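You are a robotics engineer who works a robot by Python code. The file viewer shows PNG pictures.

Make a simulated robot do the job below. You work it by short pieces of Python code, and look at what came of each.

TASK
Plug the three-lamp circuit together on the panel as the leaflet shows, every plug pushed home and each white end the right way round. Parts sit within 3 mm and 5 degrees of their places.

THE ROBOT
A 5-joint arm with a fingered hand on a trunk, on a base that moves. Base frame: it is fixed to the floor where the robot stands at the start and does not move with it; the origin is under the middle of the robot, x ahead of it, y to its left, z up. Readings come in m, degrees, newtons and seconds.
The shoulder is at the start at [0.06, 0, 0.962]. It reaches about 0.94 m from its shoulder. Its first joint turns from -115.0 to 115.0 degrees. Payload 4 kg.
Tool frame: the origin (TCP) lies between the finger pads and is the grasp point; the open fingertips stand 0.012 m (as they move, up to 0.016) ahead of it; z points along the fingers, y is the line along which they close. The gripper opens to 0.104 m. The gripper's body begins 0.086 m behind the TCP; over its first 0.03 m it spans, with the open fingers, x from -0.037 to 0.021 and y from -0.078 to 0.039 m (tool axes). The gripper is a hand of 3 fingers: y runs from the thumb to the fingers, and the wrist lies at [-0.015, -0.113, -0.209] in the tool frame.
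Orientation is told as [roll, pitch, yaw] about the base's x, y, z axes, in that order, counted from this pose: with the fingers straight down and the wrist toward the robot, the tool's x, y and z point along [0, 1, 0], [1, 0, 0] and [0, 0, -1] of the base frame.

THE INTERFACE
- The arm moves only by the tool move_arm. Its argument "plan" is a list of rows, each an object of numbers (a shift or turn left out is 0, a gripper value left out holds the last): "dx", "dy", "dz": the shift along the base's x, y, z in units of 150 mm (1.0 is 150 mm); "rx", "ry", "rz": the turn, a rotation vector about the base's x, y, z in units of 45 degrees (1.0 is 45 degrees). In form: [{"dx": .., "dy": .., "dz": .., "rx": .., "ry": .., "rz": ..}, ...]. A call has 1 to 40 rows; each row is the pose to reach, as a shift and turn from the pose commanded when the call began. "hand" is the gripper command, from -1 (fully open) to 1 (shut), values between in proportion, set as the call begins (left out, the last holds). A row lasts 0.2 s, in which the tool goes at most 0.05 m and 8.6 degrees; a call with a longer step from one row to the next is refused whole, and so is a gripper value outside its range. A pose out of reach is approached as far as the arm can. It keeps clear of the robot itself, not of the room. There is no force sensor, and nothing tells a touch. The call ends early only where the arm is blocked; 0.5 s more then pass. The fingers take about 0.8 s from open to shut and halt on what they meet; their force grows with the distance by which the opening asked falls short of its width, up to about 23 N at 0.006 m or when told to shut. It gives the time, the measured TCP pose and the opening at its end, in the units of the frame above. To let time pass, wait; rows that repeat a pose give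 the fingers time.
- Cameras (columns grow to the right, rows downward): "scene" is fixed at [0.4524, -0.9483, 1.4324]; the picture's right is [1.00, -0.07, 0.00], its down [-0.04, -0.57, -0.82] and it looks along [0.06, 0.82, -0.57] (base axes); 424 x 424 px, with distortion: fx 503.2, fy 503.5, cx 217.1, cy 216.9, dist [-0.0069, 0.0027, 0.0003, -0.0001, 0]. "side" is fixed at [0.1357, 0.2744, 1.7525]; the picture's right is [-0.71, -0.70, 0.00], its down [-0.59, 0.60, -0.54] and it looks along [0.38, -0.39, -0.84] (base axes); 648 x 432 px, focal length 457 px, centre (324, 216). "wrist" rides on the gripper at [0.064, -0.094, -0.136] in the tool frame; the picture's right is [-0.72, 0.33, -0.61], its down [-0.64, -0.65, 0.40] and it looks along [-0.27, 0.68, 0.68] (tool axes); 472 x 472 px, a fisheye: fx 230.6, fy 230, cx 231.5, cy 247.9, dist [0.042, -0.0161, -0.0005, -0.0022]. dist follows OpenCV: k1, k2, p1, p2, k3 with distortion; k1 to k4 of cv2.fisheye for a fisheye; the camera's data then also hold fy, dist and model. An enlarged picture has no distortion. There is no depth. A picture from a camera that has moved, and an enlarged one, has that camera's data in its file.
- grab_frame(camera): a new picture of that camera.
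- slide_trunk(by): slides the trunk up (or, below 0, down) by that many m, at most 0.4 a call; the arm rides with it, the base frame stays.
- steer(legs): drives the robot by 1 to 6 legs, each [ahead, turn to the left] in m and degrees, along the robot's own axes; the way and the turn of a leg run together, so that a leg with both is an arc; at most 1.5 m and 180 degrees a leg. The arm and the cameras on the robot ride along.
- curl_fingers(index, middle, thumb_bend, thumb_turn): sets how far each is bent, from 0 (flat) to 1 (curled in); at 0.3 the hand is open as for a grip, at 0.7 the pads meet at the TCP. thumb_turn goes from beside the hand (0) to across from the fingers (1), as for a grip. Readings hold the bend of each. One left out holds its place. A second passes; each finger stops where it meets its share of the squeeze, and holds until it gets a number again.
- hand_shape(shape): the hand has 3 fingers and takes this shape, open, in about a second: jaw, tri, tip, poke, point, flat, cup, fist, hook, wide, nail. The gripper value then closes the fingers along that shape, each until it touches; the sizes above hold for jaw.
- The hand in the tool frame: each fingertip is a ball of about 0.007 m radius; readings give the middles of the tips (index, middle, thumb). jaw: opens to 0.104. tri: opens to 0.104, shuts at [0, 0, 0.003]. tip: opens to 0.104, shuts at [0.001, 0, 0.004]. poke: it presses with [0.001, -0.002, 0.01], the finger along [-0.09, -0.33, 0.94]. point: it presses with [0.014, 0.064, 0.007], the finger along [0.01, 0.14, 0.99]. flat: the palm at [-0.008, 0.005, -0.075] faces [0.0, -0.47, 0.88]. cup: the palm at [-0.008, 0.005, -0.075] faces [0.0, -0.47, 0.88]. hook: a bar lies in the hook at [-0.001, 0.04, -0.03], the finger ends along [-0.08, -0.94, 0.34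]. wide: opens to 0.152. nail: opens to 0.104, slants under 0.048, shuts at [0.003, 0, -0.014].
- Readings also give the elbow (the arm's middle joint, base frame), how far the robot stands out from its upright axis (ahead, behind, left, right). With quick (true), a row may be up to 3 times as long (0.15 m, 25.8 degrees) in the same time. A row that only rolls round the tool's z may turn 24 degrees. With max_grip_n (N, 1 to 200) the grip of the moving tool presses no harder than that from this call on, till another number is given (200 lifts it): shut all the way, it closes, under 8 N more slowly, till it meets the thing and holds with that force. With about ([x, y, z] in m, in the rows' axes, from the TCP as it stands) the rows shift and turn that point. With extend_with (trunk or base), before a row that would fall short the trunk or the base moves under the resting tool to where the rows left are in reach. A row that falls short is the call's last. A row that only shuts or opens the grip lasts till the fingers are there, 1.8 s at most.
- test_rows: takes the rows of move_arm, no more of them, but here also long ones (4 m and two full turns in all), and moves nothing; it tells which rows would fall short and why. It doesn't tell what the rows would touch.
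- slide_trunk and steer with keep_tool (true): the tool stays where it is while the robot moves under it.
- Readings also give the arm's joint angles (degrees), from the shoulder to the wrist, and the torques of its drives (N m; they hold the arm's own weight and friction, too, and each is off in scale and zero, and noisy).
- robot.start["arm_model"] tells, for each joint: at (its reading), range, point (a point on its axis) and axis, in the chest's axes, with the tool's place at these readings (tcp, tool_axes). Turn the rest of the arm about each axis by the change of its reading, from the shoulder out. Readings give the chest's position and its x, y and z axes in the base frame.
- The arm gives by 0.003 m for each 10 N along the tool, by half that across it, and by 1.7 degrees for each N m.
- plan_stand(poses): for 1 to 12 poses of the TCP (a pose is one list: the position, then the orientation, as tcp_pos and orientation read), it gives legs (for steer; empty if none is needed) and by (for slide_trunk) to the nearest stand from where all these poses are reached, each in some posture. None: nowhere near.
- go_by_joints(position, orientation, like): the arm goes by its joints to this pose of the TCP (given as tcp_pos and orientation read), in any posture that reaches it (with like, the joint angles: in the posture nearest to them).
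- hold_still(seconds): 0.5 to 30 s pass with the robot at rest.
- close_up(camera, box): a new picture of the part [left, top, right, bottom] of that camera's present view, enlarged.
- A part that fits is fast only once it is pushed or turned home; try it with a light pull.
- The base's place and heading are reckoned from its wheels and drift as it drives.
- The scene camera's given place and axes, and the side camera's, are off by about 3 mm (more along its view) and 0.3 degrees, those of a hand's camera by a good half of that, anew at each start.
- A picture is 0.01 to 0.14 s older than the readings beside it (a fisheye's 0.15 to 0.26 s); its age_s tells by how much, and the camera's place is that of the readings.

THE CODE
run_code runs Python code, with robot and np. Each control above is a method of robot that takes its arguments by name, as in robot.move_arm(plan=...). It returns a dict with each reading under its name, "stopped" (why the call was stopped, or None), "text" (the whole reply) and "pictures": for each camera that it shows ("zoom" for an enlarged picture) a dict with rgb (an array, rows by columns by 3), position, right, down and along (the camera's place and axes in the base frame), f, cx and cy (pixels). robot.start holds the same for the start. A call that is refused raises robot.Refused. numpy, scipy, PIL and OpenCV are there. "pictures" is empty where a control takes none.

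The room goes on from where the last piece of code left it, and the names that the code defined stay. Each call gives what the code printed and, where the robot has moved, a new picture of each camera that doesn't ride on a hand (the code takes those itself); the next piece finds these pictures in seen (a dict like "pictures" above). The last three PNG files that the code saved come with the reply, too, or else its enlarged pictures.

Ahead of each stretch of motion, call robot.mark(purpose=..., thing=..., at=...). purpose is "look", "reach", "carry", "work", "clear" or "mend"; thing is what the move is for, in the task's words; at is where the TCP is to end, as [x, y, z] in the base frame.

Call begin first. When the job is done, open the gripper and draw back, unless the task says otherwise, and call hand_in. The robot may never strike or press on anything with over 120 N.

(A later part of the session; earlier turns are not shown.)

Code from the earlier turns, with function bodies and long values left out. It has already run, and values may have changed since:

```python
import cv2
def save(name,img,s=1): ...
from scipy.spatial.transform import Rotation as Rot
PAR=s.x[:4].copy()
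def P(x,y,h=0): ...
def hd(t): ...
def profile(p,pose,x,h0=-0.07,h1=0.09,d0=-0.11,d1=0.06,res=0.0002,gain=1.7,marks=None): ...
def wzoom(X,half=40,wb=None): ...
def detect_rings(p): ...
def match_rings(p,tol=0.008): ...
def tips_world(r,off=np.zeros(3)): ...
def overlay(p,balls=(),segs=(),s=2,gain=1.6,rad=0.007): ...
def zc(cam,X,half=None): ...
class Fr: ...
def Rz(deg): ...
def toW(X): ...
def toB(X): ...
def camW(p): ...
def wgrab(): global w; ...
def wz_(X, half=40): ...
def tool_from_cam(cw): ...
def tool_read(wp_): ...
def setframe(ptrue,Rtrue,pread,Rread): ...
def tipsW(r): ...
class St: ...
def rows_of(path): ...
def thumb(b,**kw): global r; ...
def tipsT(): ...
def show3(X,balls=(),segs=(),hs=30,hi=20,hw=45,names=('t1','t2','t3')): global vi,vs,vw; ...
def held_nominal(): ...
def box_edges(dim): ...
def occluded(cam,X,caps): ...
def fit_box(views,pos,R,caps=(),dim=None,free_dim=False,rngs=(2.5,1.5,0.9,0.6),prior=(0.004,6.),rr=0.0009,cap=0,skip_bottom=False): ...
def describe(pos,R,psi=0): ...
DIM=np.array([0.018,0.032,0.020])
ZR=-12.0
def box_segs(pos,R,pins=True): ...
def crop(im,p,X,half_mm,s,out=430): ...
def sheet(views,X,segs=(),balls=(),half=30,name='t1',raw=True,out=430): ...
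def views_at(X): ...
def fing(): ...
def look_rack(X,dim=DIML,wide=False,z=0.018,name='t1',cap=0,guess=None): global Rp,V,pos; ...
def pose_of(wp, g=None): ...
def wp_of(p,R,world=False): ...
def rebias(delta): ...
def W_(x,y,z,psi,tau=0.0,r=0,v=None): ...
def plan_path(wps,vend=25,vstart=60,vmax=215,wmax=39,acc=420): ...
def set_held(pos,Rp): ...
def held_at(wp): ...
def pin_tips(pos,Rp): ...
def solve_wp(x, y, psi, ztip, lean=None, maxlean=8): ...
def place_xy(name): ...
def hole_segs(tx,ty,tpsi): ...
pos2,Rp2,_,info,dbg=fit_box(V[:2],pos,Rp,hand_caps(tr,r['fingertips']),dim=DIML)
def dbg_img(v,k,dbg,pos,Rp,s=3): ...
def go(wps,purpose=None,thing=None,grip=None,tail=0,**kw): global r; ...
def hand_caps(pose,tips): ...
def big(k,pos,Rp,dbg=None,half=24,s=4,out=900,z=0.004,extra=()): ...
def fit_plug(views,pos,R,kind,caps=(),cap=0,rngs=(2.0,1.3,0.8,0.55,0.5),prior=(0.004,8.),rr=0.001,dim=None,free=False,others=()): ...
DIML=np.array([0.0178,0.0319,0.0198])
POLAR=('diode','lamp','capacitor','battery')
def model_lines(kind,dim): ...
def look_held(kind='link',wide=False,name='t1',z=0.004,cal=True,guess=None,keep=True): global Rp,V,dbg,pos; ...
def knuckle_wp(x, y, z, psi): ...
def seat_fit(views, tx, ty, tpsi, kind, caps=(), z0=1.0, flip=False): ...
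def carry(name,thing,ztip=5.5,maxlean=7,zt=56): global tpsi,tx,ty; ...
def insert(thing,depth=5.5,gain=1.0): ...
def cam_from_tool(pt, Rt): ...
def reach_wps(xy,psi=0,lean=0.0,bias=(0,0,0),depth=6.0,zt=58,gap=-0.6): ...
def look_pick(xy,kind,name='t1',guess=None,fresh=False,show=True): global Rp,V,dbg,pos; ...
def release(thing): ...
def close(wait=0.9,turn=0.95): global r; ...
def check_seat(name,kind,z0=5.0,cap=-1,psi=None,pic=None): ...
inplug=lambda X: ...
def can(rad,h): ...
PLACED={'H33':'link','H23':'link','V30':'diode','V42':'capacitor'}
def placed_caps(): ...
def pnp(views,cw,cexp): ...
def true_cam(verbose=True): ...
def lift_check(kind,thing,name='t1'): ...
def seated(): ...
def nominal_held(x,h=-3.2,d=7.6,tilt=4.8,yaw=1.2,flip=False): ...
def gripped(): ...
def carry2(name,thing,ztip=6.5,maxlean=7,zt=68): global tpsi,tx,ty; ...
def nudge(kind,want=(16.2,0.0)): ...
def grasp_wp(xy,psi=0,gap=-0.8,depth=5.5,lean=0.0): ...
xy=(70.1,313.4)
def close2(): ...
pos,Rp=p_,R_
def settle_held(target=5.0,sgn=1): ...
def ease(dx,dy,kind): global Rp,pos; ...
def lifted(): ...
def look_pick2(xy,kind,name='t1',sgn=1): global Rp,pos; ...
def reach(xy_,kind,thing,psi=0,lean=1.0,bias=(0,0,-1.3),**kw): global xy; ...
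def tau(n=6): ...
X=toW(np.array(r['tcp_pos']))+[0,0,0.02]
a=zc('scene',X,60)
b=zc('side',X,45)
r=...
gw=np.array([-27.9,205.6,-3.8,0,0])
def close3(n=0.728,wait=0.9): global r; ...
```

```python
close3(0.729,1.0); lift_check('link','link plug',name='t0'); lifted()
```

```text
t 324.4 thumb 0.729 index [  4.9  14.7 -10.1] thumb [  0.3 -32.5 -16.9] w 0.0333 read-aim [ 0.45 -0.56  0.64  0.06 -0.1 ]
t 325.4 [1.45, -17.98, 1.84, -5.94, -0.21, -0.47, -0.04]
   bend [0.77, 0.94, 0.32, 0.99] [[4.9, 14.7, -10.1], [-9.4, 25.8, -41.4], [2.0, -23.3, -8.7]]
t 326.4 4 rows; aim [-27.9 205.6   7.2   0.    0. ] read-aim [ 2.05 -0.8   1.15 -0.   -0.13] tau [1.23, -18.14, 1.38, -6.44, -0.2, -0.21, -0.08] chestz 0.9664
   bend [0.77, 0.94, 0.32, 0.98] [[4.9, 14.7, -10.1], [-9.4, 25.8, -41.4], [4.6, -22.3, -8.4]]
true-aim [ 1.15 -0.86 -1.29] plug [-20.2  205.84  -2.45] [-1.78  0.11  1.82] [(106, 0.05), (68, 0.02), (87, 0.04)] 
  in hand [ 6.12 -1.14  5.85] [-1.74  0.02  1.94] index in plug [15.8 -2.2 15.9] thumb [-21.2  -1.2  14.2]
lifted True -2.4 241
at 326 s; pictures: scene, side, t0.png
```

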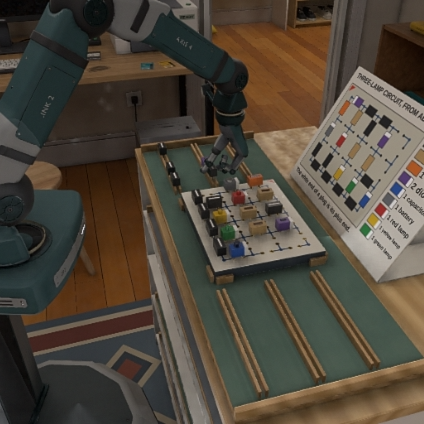

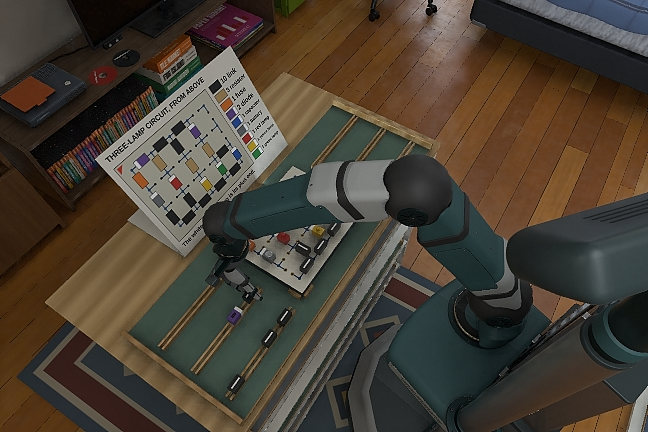

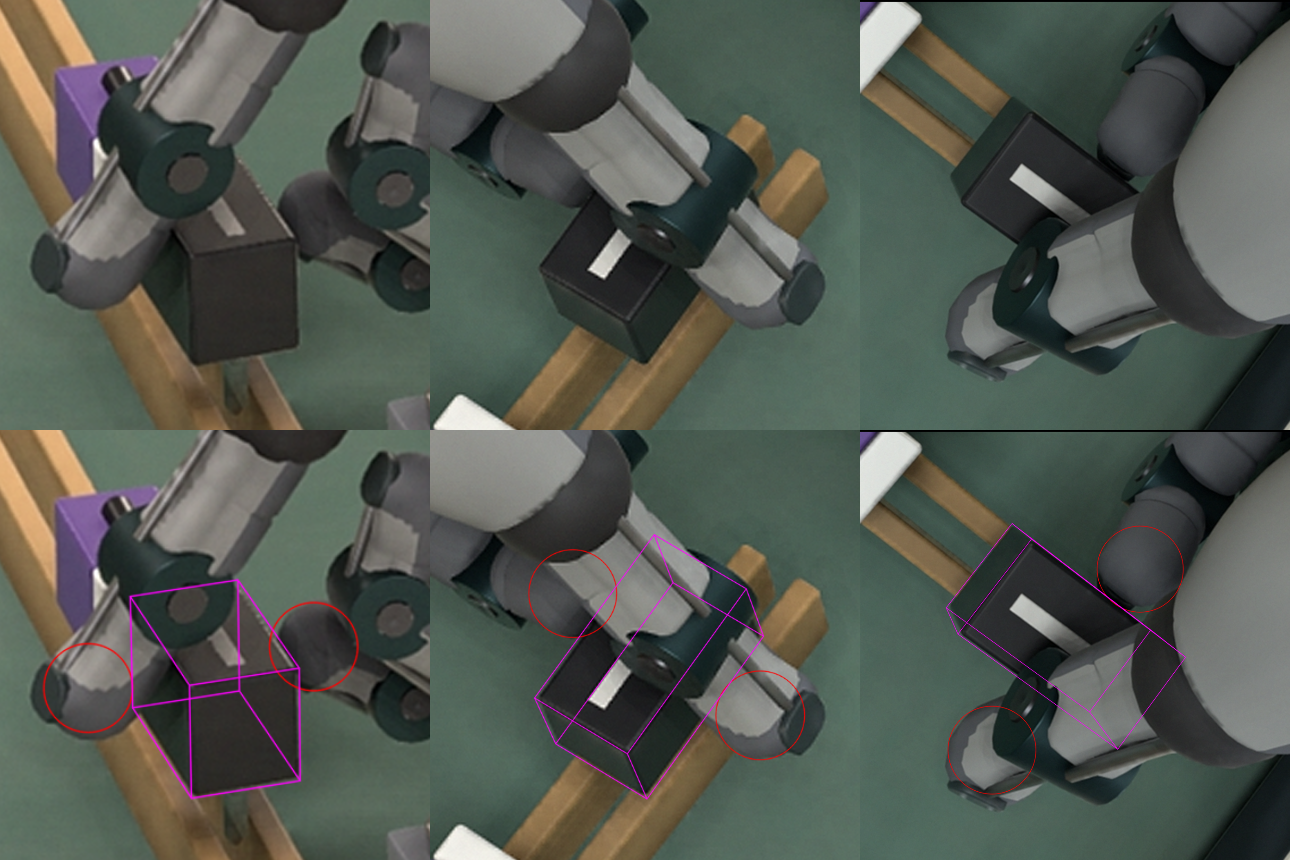

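```python
settle_held(2.5); BIAS=np.array([1.0,-2.2,-1.2,-0.3,0]); carry('V02','link plug',zt=66,ztip=7); look_held('link',wide=True)
```

```text
t 330.5 20 rows; aim [-57.2 111.1  29.9  88.4   0.7] read-aim [-1.01 -2.01  2.07 -0.09 -0.32] tau [0.99, -15.07, 1.55, -5.81, -0.18, -0.21, -0.03] chestz 0.9664
   bend [0.77, 0.94, 0.33, 0.99] [[4.9, 14.7, -10.1], [-9.4, 25.8, -41.4], [4.5, -22.5, -8.1]]
rings 13 of 18 e 0.16 true-aim [-0.41 -2.67 -0.15 -0.31 -0.21]
plug [-58.72 114.99  20.24] [-0.15 -0.72 -0.02] [(89, 0.06), (95, 0.06), (93, 0.04)] score 258 
  in hand [ 6.22 -1.1   7.03] [-1.2  -0.07  1.95] tips-holes [[-1.56, 0.96, 7.13], [-1.56, 0.96, 7.36]]
at 331 s; pictures: scene, side, t1.png
```

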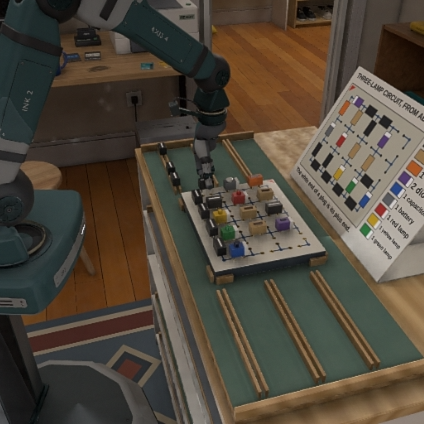

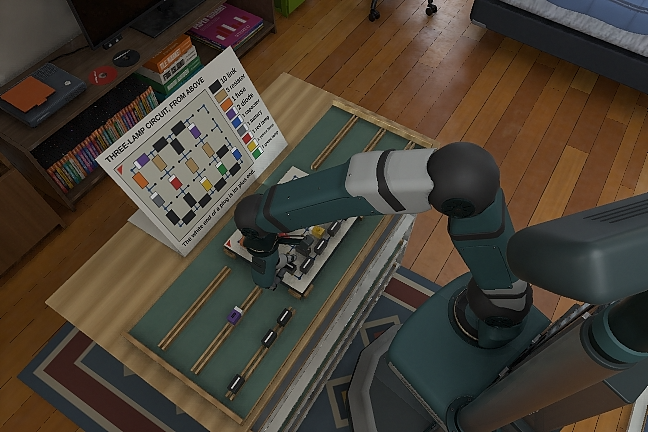

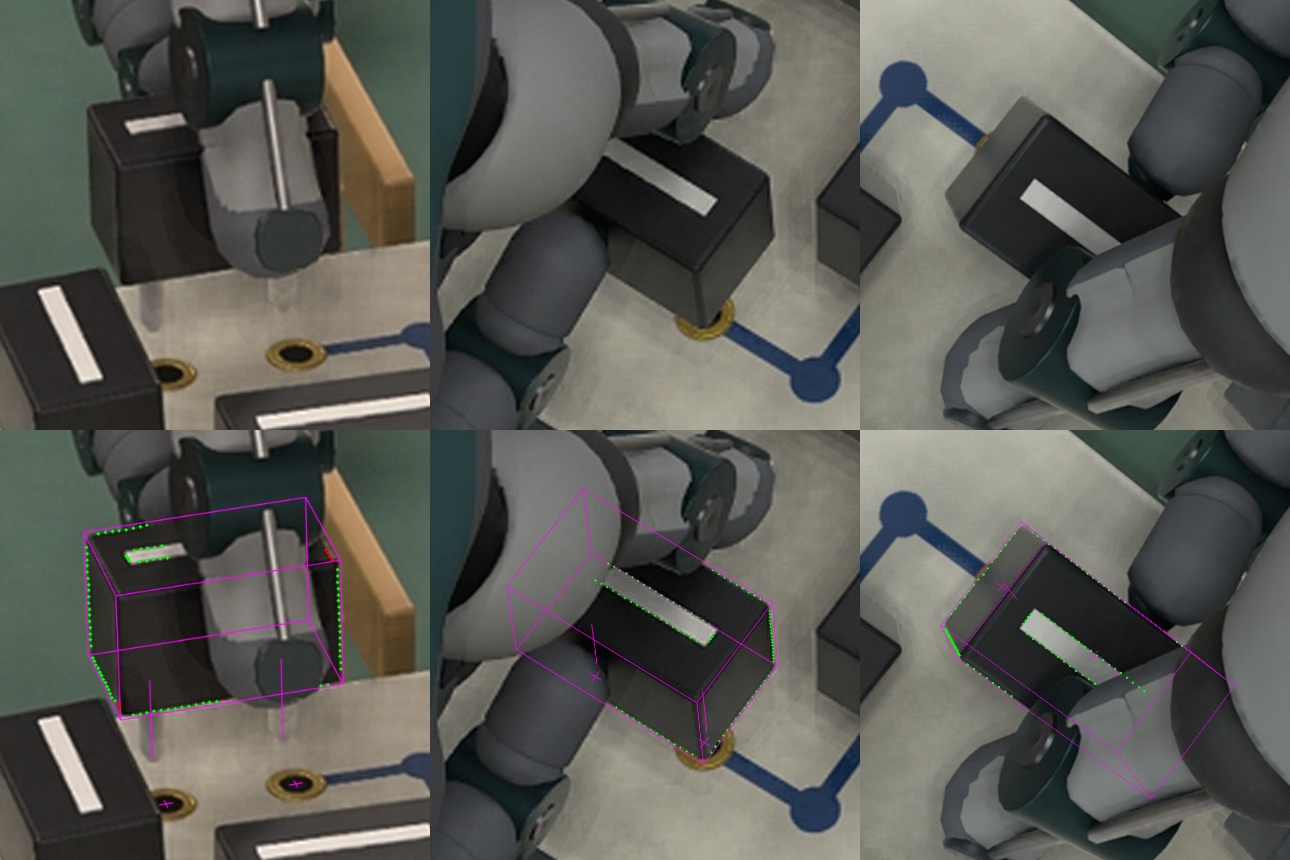

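```python
insert2('link plug',depth=8.0); look_held('link',wide=True,name='t2')
if seated():
    PLACED['V02']='link'; release('link plug')
    reach((-110,259),'link','link plug',lean=0.0,bias=(2.6,-0.8,-1.3),depth=5.6,gap=-1.0)
```

```text
t 332.5 8 rows; aim [-55.5 110.1  13.9  88.4   0.7] read-aim [ 1.56 -1.84  0.71 -0.11 -0.32] tau [1.24, -14.08, 1.68, -5.26, -0.21, -0.38, -0.06] chestz 0.9664
   bend [0.77, 0.94, 0.32, 0.98] [[4.9, 14.7, -10.1], [-9.4, 25.8, -41.4], [3.8, -22.6, -8.8]]
rings 13 of 16 e 0.17 true-aim [ 1.27 -1.98 -0.7  -0.36 -0.24]
plug [-56.84 114.27   6.51] [-0.78  1.15  0.19] [(62, 0.07), (93, 0.03), (100, 0.04)] score 230 
  in hand [ 7.79 -1.58  4.18] [0.68 0.62 2.18] tips-holes [[-0.1, 0.06, -6.3], [-0.1, 0.12, -6.68]]
pins in: True
t 333.8 thumb 0.3 index [  4.9  14.7 -10.1] thumb [  5.9 -39.  -23.2] w 0.0409 read-aim [ 0.57 -2.65 -0.29 -0.11 -0.32]
t 338.3 22 rows; aim [-118.1  259.8   -3.6    0.     0. ] read-aim [-0.28  1.38  0.86  0.38  0.25] tau [1.83, -16.68, 1.53, -5.97, -0.22, -0.22, -0.1] chestz 0.9664
   bend [0.77, 0.94, 0.33, 0.95] [[4.9, 14.7, -10.1], [-9.4, 25.8, -41.4], [4.6, -49.1, -34.5]]
fixed cams [-110.23  259.18  -12.16] [0.06 0.03 0.34] [(168, 0.05), (88, 0.04)] 195
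true-aim [ 1.85  0.59 -1.31] plug [-110.21  259.18  -12.2 ] [ 0.09 -0.01  0.18] [(160, 0.05), (81, 0.03), (113, 0.03)] 
  in hand [ 3.81 -1.64  4.78] [ 0.15 -0.1   0.3 ] index in plug [16.4  1.  14.8] thumb [-47.4   1.1  39.4]
at 338 s; pictures: scene, side, t2.png, t1.png
```

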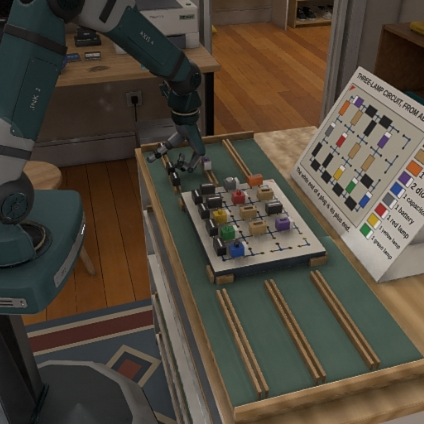

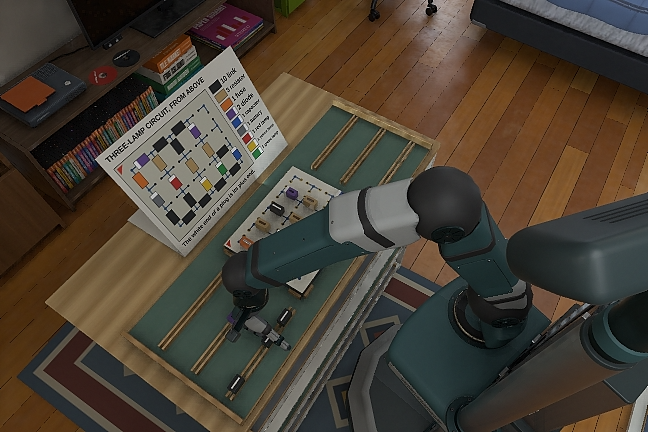

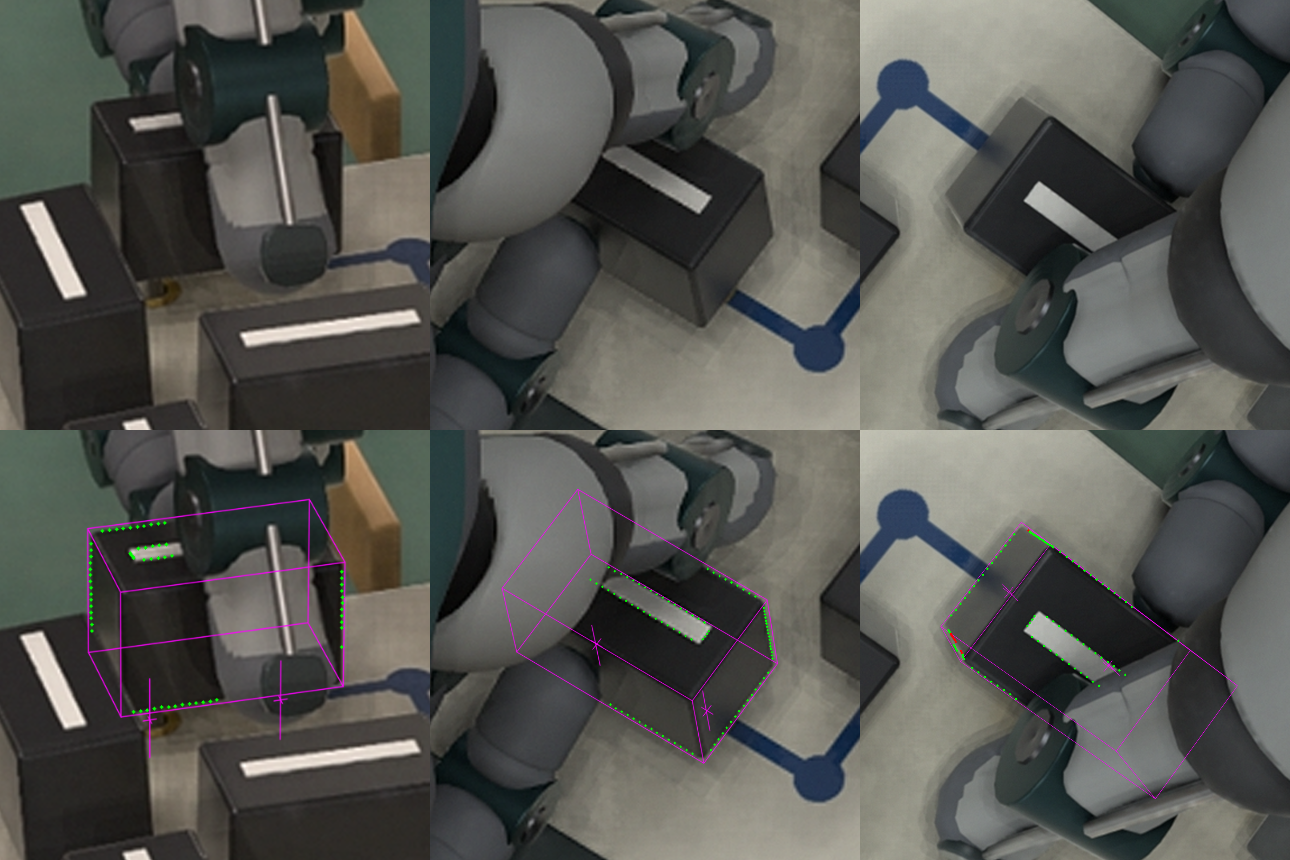

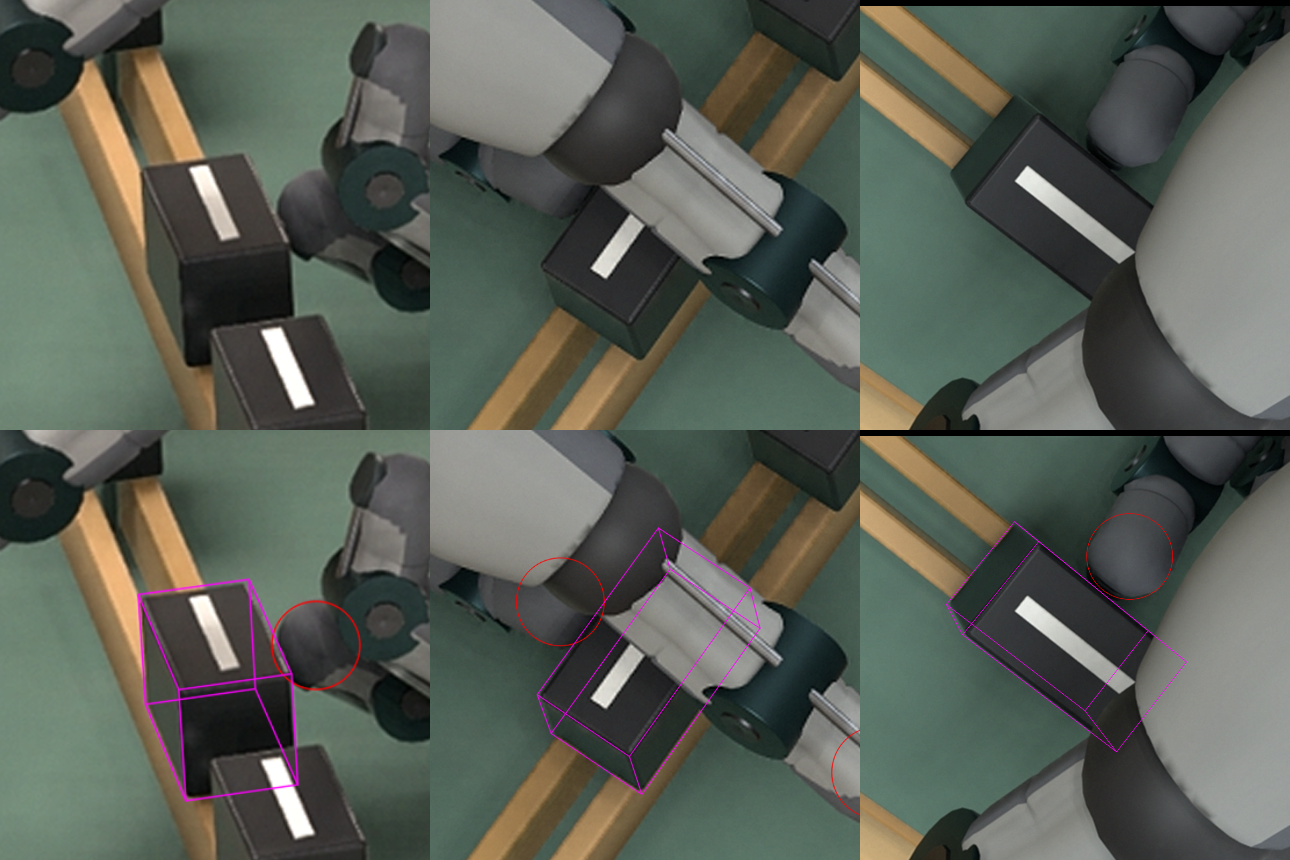

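```python
def lifted():
    d_=describe(pos,Rp); z=d_[0][2]; ok=z>ZR+5 and dbg[4]>80 and abs(d_[1][1])<8.5; print('lifted',ok,round(z,1),round(dbg[4])); return ok
close3(0.733,1.0); lift_check('link','link plug',name='t0'); lifted()
```

```text
t 339.6 thumb 0.733 index [  4.9  14.7 -10.1] thumb [  1.1 -32.4 -16.8] w 0.0332 read-aim [0.01 1.32 1.06 0.38 0.25]
t 340.6 [1.58, -15.4, 1.74, -5.76, -0.17, -0.46, -0.1]
   bend [0.77, 0.94, 0.32, 0.99] [[4.9, 14.7, -10.1], [-9.4, 25.8, -41.4], [2.7, -22.9, -8.8]]
t 341.4 4 rows; aim [-118.1  259.8    7.4    0.     0. ] read-aim [ 0.17 -1.79  1.16  0.38  0.25] tau [1.6, -15.58, 1.71, -5.97, -0.19, -0.2, -0.08] chestz 0.9664
   bend [0.77, 0.94, 0.32, 1.0] [[4.9, 14.7, -10.1], [-9.4, 25.8, -41.4], [1.2, -22.2, -8.8]]
true-aim [ 2.76  1.18 -1.3 ] plug [-111.16  256.42   -8.25] [-11.16   6.75   1.46] [(80, 0.24), (47, 0.08), (97, 0.04)] 
  in hand [ 0.46 -3.49 11.85] [-11.11   6.65   1.57] index in plug [15.6 -0.5 24.3] thumb [-21.   -2.5  18.2]
lifted False -8.2 153
at 341 s; pictures: scene, side, t0.png
```

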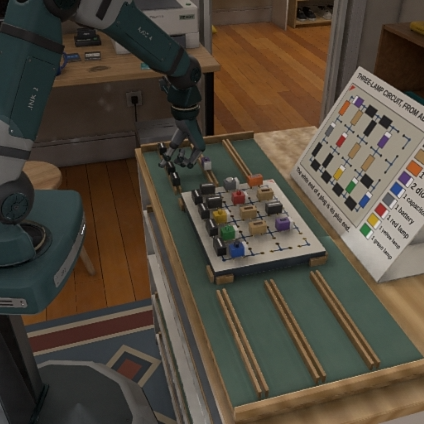

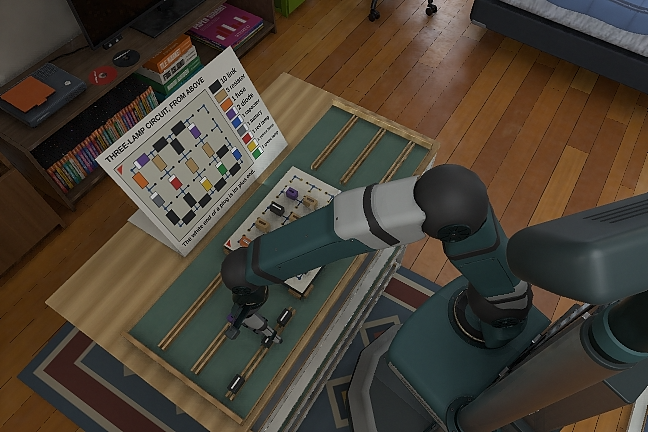

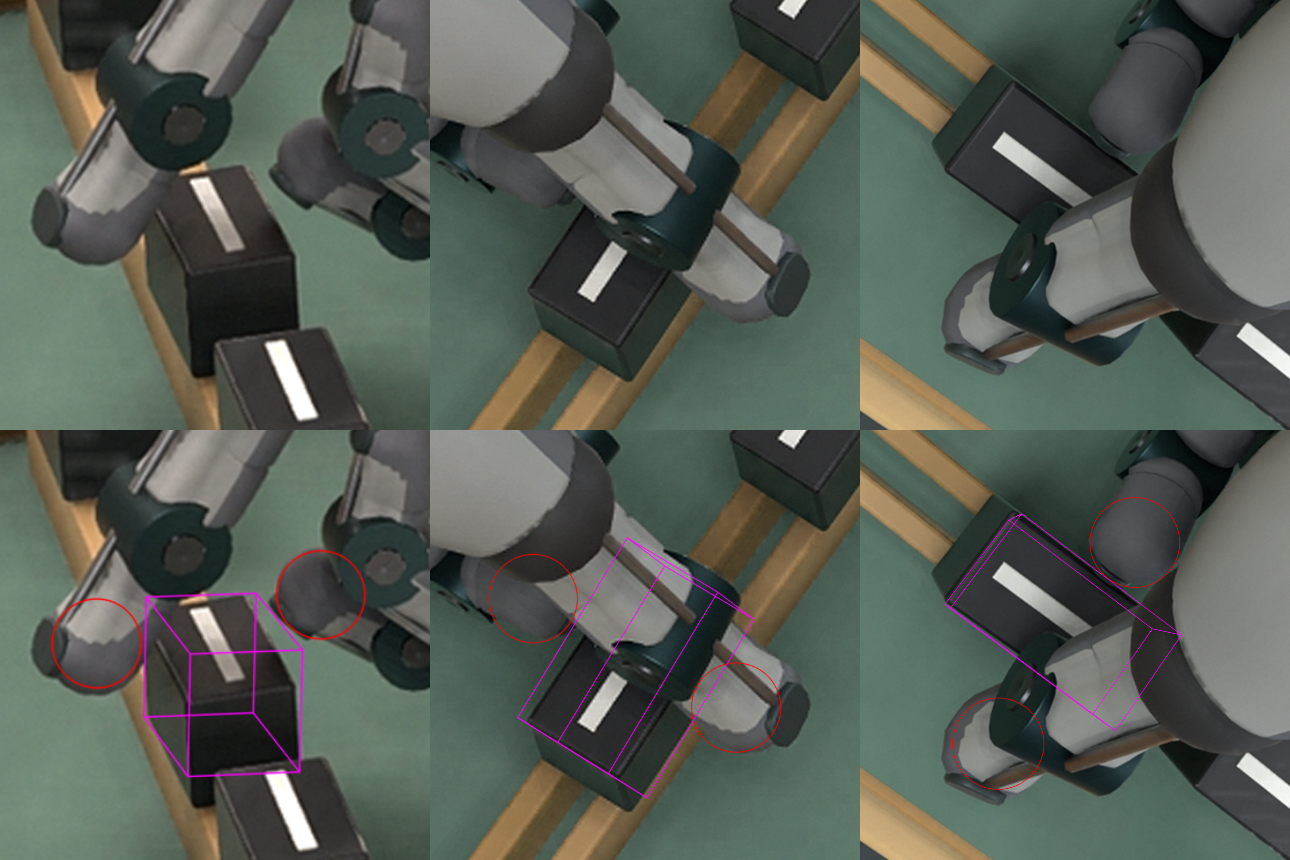

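```python
X=P(-0.110,0.259,ZR/1000); Vv=[zc('scene',X+[0,0,0.012],32),zc('side',X+[0,0,0.012],22)]
p,R=pose_of(St.wp+np.r_[1.85,0.0,-1.3,-0.12,0.1]); caps=hand_caps((toW(p),Rz(Fr.yaw)@R),r['fingertips'])
p_,R_,_,info,dbg_=fit_plug(Vv,X,Rz(PAR[3]),'link',caps,dim=DIML,prior=(0.002,3),rngs=(2,1.3,0.8,0.55))
d_=describe(p_,R_); print(d_,info)
if abs(d_[0][0]+110)<1.3 and abs(d_[0][2]+12.1)<0.6:
    xy=(d_[0][0],d_[0][1]); gw=np.array([-118.1+(xy[0]+110.2),xy[1]+0.2,-2.9,0,0])
    robot.mark(purpose='mend',thing='link plug',at=[float(v) for v in np.array(r['tcp_pos'])-[0,0,0.010]])
    go([W_(gw[0]+1.2,gw[1],2.0,0,0,r=2,v=30),W_(gw[0]+0.5,gw[1],-1.5,0,0,r=1,v=25),W_(*gw,v=15)],vstart=10,vend=10,tail=1); fing()
    thumb(0.76,thumb_turn=0.965); fing(); print(r['joint torques'])
    St.pb=np.array([1.8,0,-1.3]); look_pick2(xy,'link')
```

```text
(array([-110.2852,  259.7524,  -12.1687]), array([0.1704, 0.1605, 2.2565])) [(148, 0.07), (81, 0.02)]
t 342.4 4 rows; aim [-118.2  260.    -2.9    0.     0. ] read-aim [ 1.   -1.79  0.96  0.38  0.25] tau [1.52, -16.28, 1.61, -5.71, -0.18, -0.34, -0.1] chestz 0.9664
   bend [0.77, 0.94, 0.33, 1.0] [[4.9, 14.7, -10.1], [-9.4, 25.8, -41.4], [1.2, -22.2, -8.8]]
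t 343.3 thumb 0.76 index [  4.9  14.7 -10.1] thumb [  2.4 -24.6 -10. ] w 0.0239 read-aim [ 1.12 -1.71  1.06  0.38  0.25]
   bend [0.77, 0.94, 0.34, 1.0] [[4.9, 14.7, -10.1], [-9.4, 25.8, -41.4], [2.4, -24.6, -10.0]]
[1.42, -16.16, 1.38, -5.83, -0.17, -0.27, -0.11]
fixed cams [-110.23  259.93  -12.18] [0.11 0.17 1.77] [(125, 0.08), (73, 0.04)] 151
true-aim [ 1.92 -1.43 -1.28] plug [-110.26  259.88  -12.32] [-0.05  0.42  1.46] [(120, 0.06), (77, 0.03), (111, 0.06)] 
  in hand [ 6.38 -1.69  5.62] [0.01 0.34 1.58] index in plug [16.3 -1.9 15.8] thumb [-23.1  -3.3  15.5]
at 343 s; pictures: scene, side, t1.png
```

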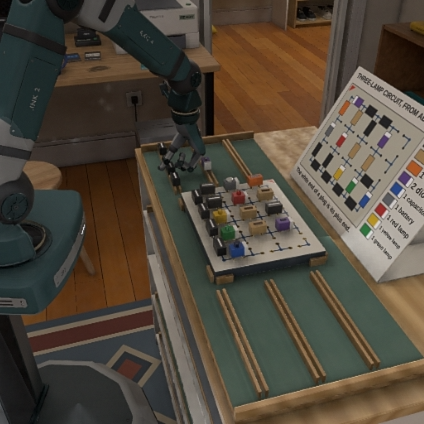

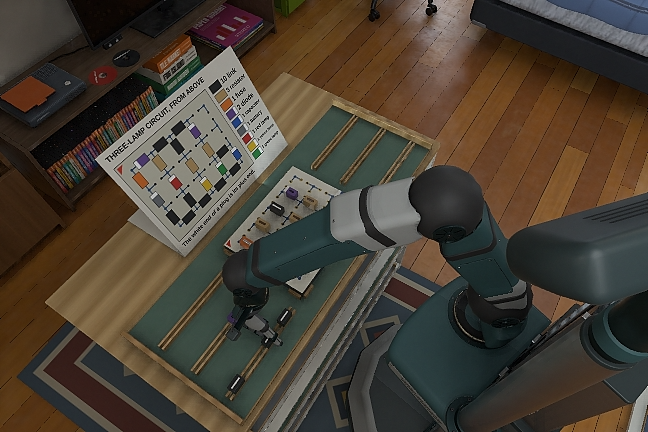

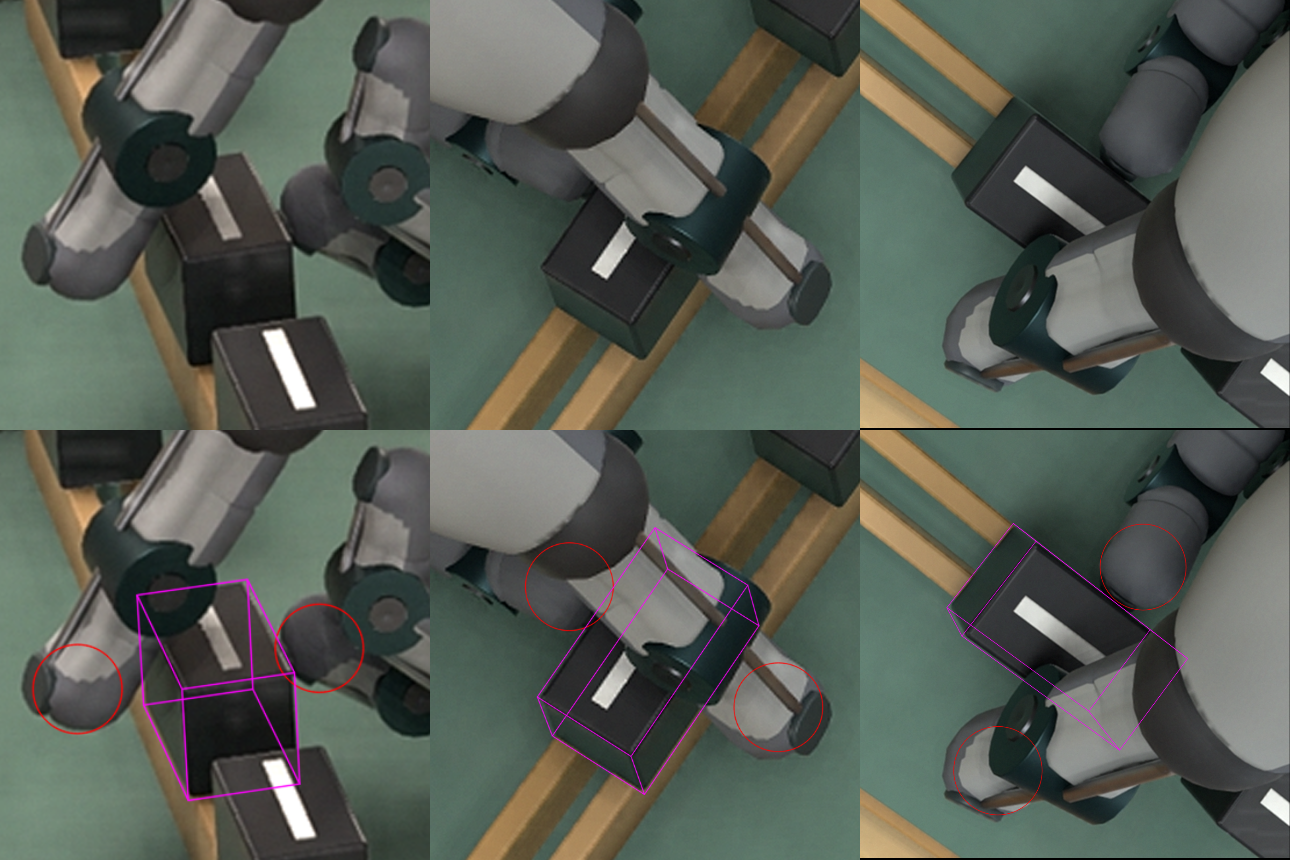

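```python
r=robot.hold_still(seconds=0.7); print(r['clock'],r['joint torques']); fing()
look_pick2(xy,'link')
```

```text
344.0 [1.54, -16.33, 1.84, -5.77, -0.2, -0.31, -0.08]
   bend [0.77, 0.94, 0.34, 1.0] [[4.9, 14.7, -10.1], [-9.4, 25.8, -41.4], [2.4, -24.6, -10.0]]
fixed cams [-110.23  259.93  -12.2 ] [0.13 0.18 1.77] [(119, 0.08), (77, 0.03)] 153
true-aim [ 1.91 -1.45 -1.28] plug [-110.27  259.88  -12.29] [-0.04  0.43  1.46] [(120, 0.06), (77, 0.02), (109, 0.06)] 
  in hand [ 6.4  -1.69  5.6 ] [0.02 0.34 1.58] index in plug [16.3 -1.9 15.8] thumb [-23.1  -3.4  15.5]
at 344 s; pictures: scene, side, t1.png
```

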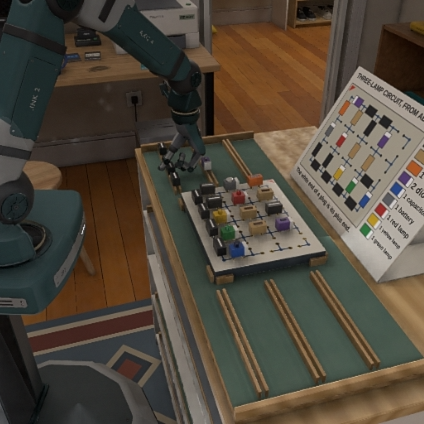

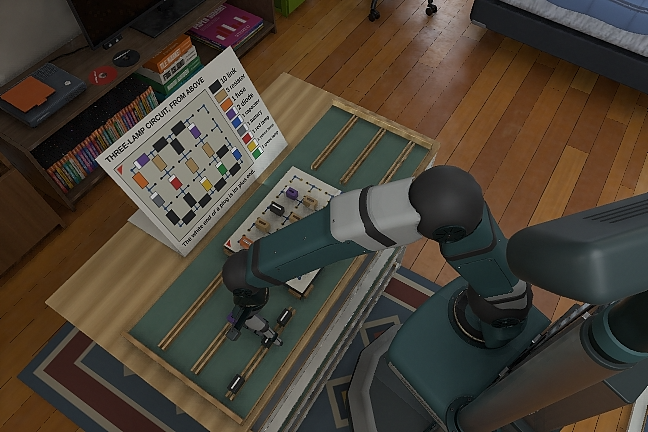

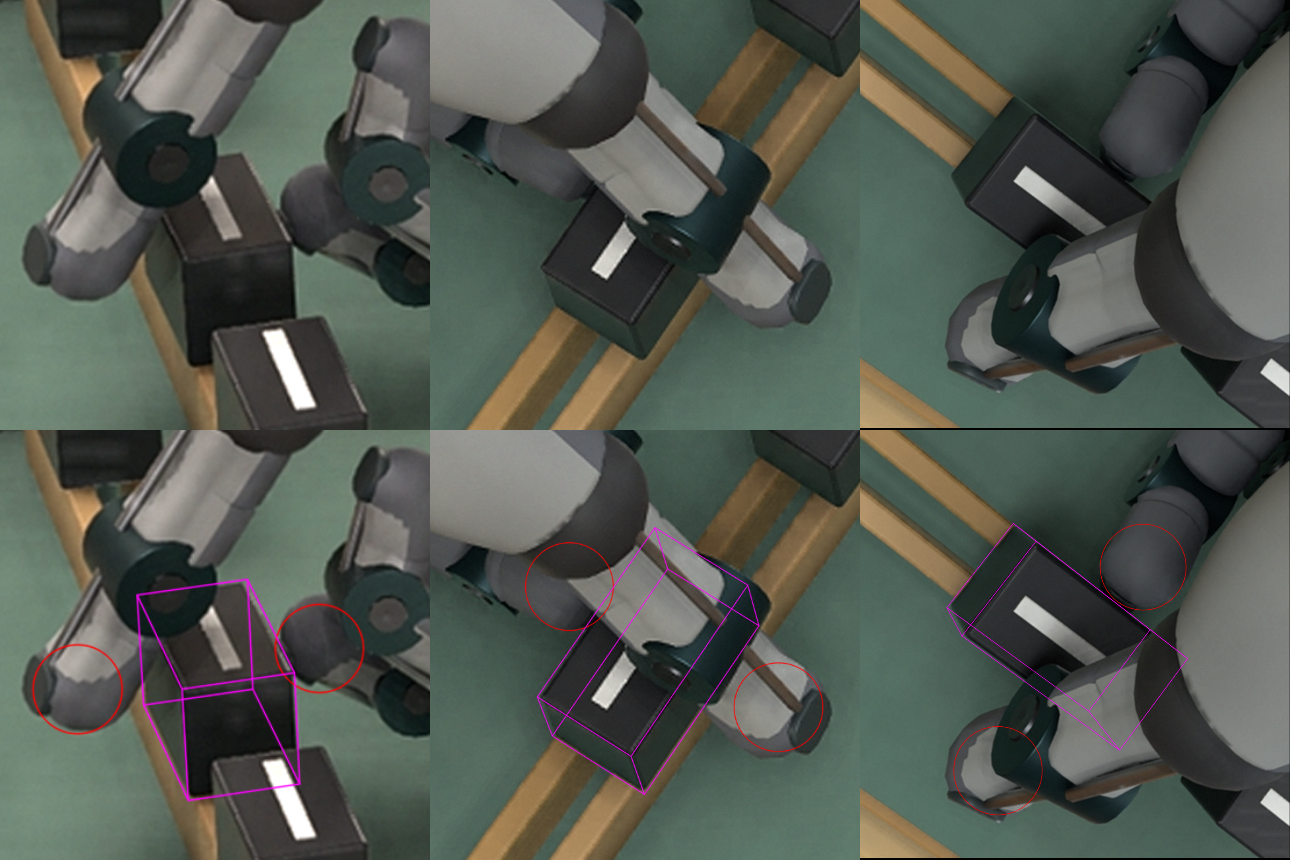

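```python
thumb(0.3)
go([W_(*(St.wp+[0,1.0,-0.8,0,0]),v=15)],grip=15,vstart=10,vend=10,tail=1); fing()
thumb(0.724,thumb_turn=0.965); fing(); print(r['joint torques'])
look_pick2(xy,'link')
```

```text
t 345.3 thumb 0.3 index [  4.9  14.7 -10.1] thumb [  6.2 -42.5 -27.2] w 0.0452 read-aim [ 1.12 -1.71  1.06  0.38  0.25]
t 345.9 2 rows; aim [-118.2  261.    -3.7    0.     0. ] read-aim [ 2.57 -1.19  1.06  0.38  0.25] tau [1.14, -15.96, 1.78, -5.86, -0.19, -0.21, -0.03] chestz 0.9664
   bend [0.77, 0.94, 0.3, 0.95] [[4.9, 14.7, -10.1], [-9.4, 25.8, -41.4], [5.4, -49.3, -34.4]]
t 347.2 thumb 0.724 index [  4.9  14.7 -10.1] thumb [  1.9 -21.7  -7.6] w 0.0224 read-aim [ 2.45 -1.26  1.26  0.38  0.25]
   bend [0.77, 0.94, 0.33, 1.0] [[4.9, 14.7, -10.1], [-9.4, 25.8, -41.4], [1.9, -21.7, -7.6]]
[1.65, -16.06, 1.76, -5.85, -0.19, -0.33, -0.08]
fixed cams [-109.57  260.01  -12.25] [0.21 0.27 2.14] [(95, 0.06), (72, 0.03)] 136
true-aim [ 2.45 -0.89 -1.29] plug [-109.58  259.93  -12.46] [-0.08  0.54  1.84] [(95, 0.09), (69, 0.02), (94, 0.05)] 
  in hand [ 4.88 -1.53  4.96] [-0.03  0.45  1.96] index in plug [16.1 -0.5 15.2] thumb [-20.4  -2.3  12.4]
at 347 s; pictures: scene, side, t1.png
```

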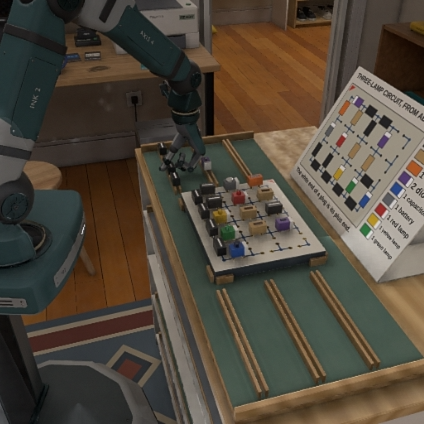

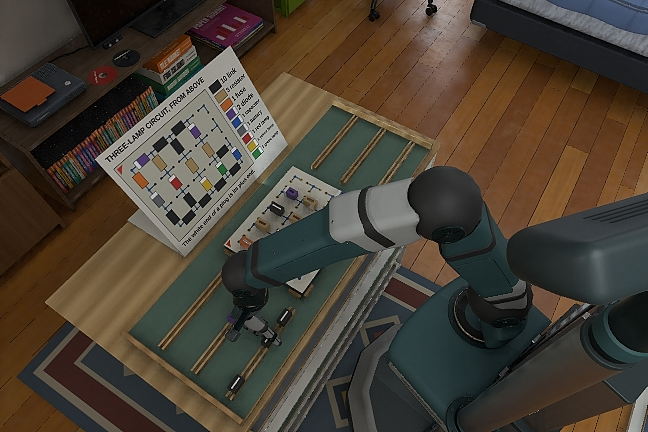

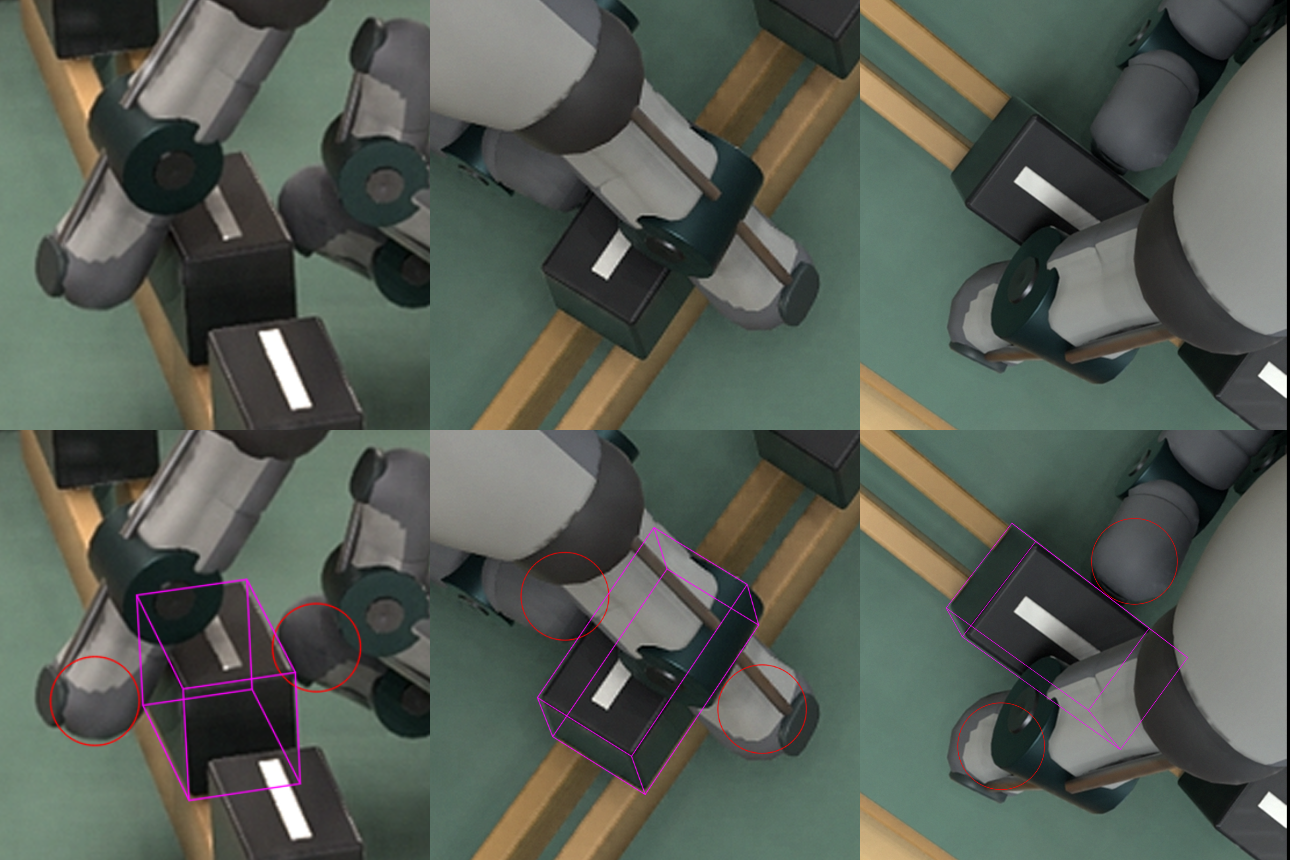

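```python
thumb(0.745,thumb_turn=0.965); fing(); print(r['joint torques'])
look_pick2(xy,'link')
```

```text
t 348.5 thumb 0.745 index [ 5.  15.9 -8.7] thumb [  5.8 -16.7  -5.8] w 0.019 read-aim [ 1.49 -1.53  3.46  0.12  0.12]
   bend [0.76, 0.94, 0.35, 1.0] [[5.0, 15.9, -8.7], [-9.4, 25.8, -41.4], [5.8, -16.7, -5.8]]
[2.84, -14.61, 1.6, -5.5, -0.18, -1.09, -0.05]
fixed cams [-109.05  260.48  -12.2 ] [-0.04  1.31  1.04] [(82, 0.18), (76, 0.04)] 105
true-aim [ 1.55 -1.19 -1.29] plug [-109.01  260.45  -12.32] [-0.24  1.14  0.82] [(80, 0.16), (67, 0.05), (73, 0.09)] 
  in hand [ 5.7  -0.07  4.82] [-0.19  1.06  0.95] index in plug [15.7 -1.  13.8] thumb [-16.8   0.3  10.3]
at 348 s; pictures: scene, side, t1.png
```

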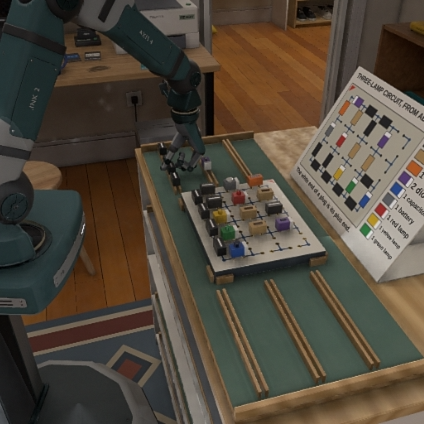

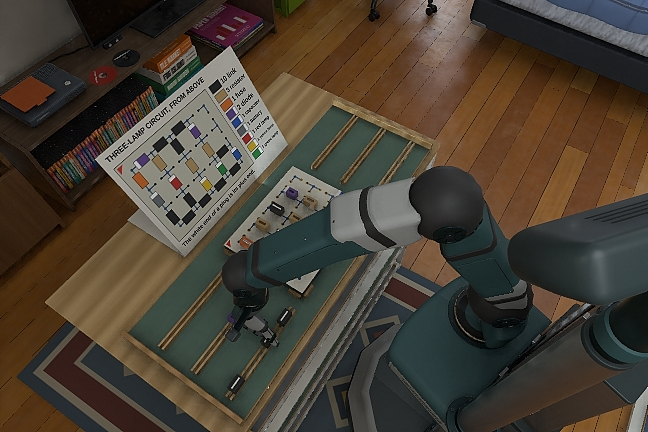

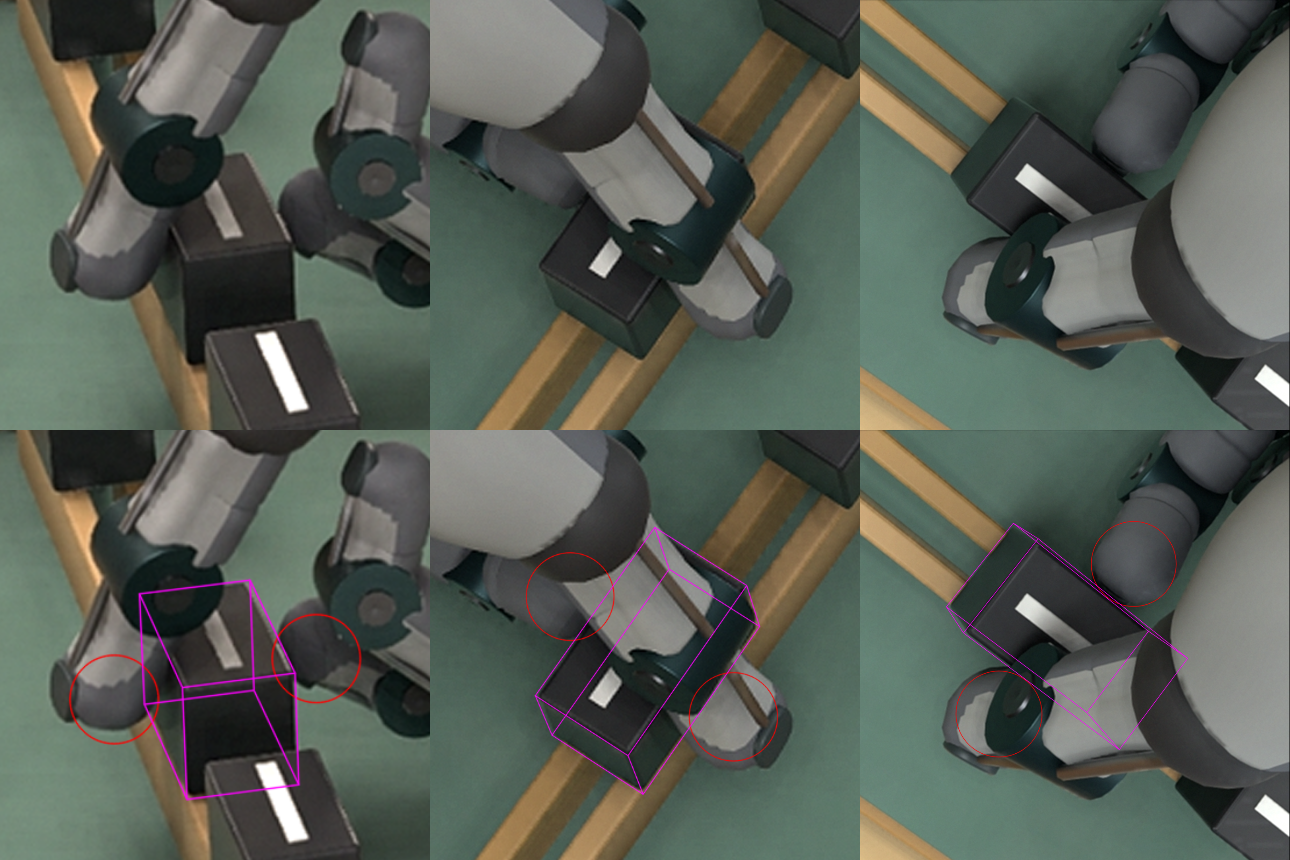

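```python
def lift_check2(kind,thing,name='t0',sgn=1):
    global pos,Rp
    p0_,R0_=pos.copy(),Rp.copy()
    go([W_(*(St.wp+[0,0,12,0,0]),v=30)],purpose='carry',thing=thing,vstart=10,vend=25,tail=2); fing()
    Vv=[zc('scene',p0_+[0,0,0.018],32),zc('side',p0_+[0,0,0.018],22)]
    p,R=pose_of(St.wp+np.r_[St.pb[:2],-1.3,-0.12,0.1]); caps=hand_caps((toW(p),Rz(Fr.yaw)@R),r['fingertips']); best=None
    for dz,tl in [(0,0)]+[(a_,b_) for a_ in (6,8,10) for b_ in (-3,1,5,9)]:
        R1=Rz(PAR[3])@Rot.from_euler('y',sgn*tl,degrees=True).as_matrix(); p1=p0_+[0,0,dz/1000+0.016]-R1@[0,0,0.016]
        o=fit_plug(Vv,p1,R1,kind,caps,cap=St.cap if kind in POLAR else 0,dim=DIML if kind=='link' else DIM,prior=(0.002,4),rngs=(1.6,1.0,0.55))
        if best is None or o[4][4]>best[4][4]: best=o
    print('fixed cams',*[a_.round(2) for a_ in describe(best[0],best[1])],best[3],round(best[4][4]))
    look_pick(xy,kind,name=name,guess=(best[0],best[1]),fresh=True)
lift_check2('link','link plug'); lifted()
```

```text
t 349.5 5 rows; aim [-118.2  261.     8.3    0.     0. ] read-aim [ 1.59 -2.11  1.86 -0.28  0.12] tau [1.36, -15.39, 1.57, -6.14, -0.16, -0.2, -0.08] chestz 0.9663
   bend [0.75, 0.94, 0.76, 0.99] [[5.1, 17.6, -5.7], [-9.4, 25.8, -41.4], [6.9, -16.6, -3.9]]
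fixed cams [-109.25  259.5    -5.16] [-0.99  8.82 -0.35] [(105, 0.05), (79, 0.02)] 150
true-aim [ 2.23 -1.33 -1.3 ] plug [-109.21  259.52   -5.16] [-0.93  8.67 -0.34] [(105, 0.03), (77, 0.03), (63, 0.02)] 
  in hand [ 4.91 -0.94  9.66] [-0.88  8.59 -0.22] index in plug [16.  -0.  17.9] thumb [-17.5   1.7  11.1]
lifted False -5.2 207
at 350 s; pictures: scene, side, t0.png
```

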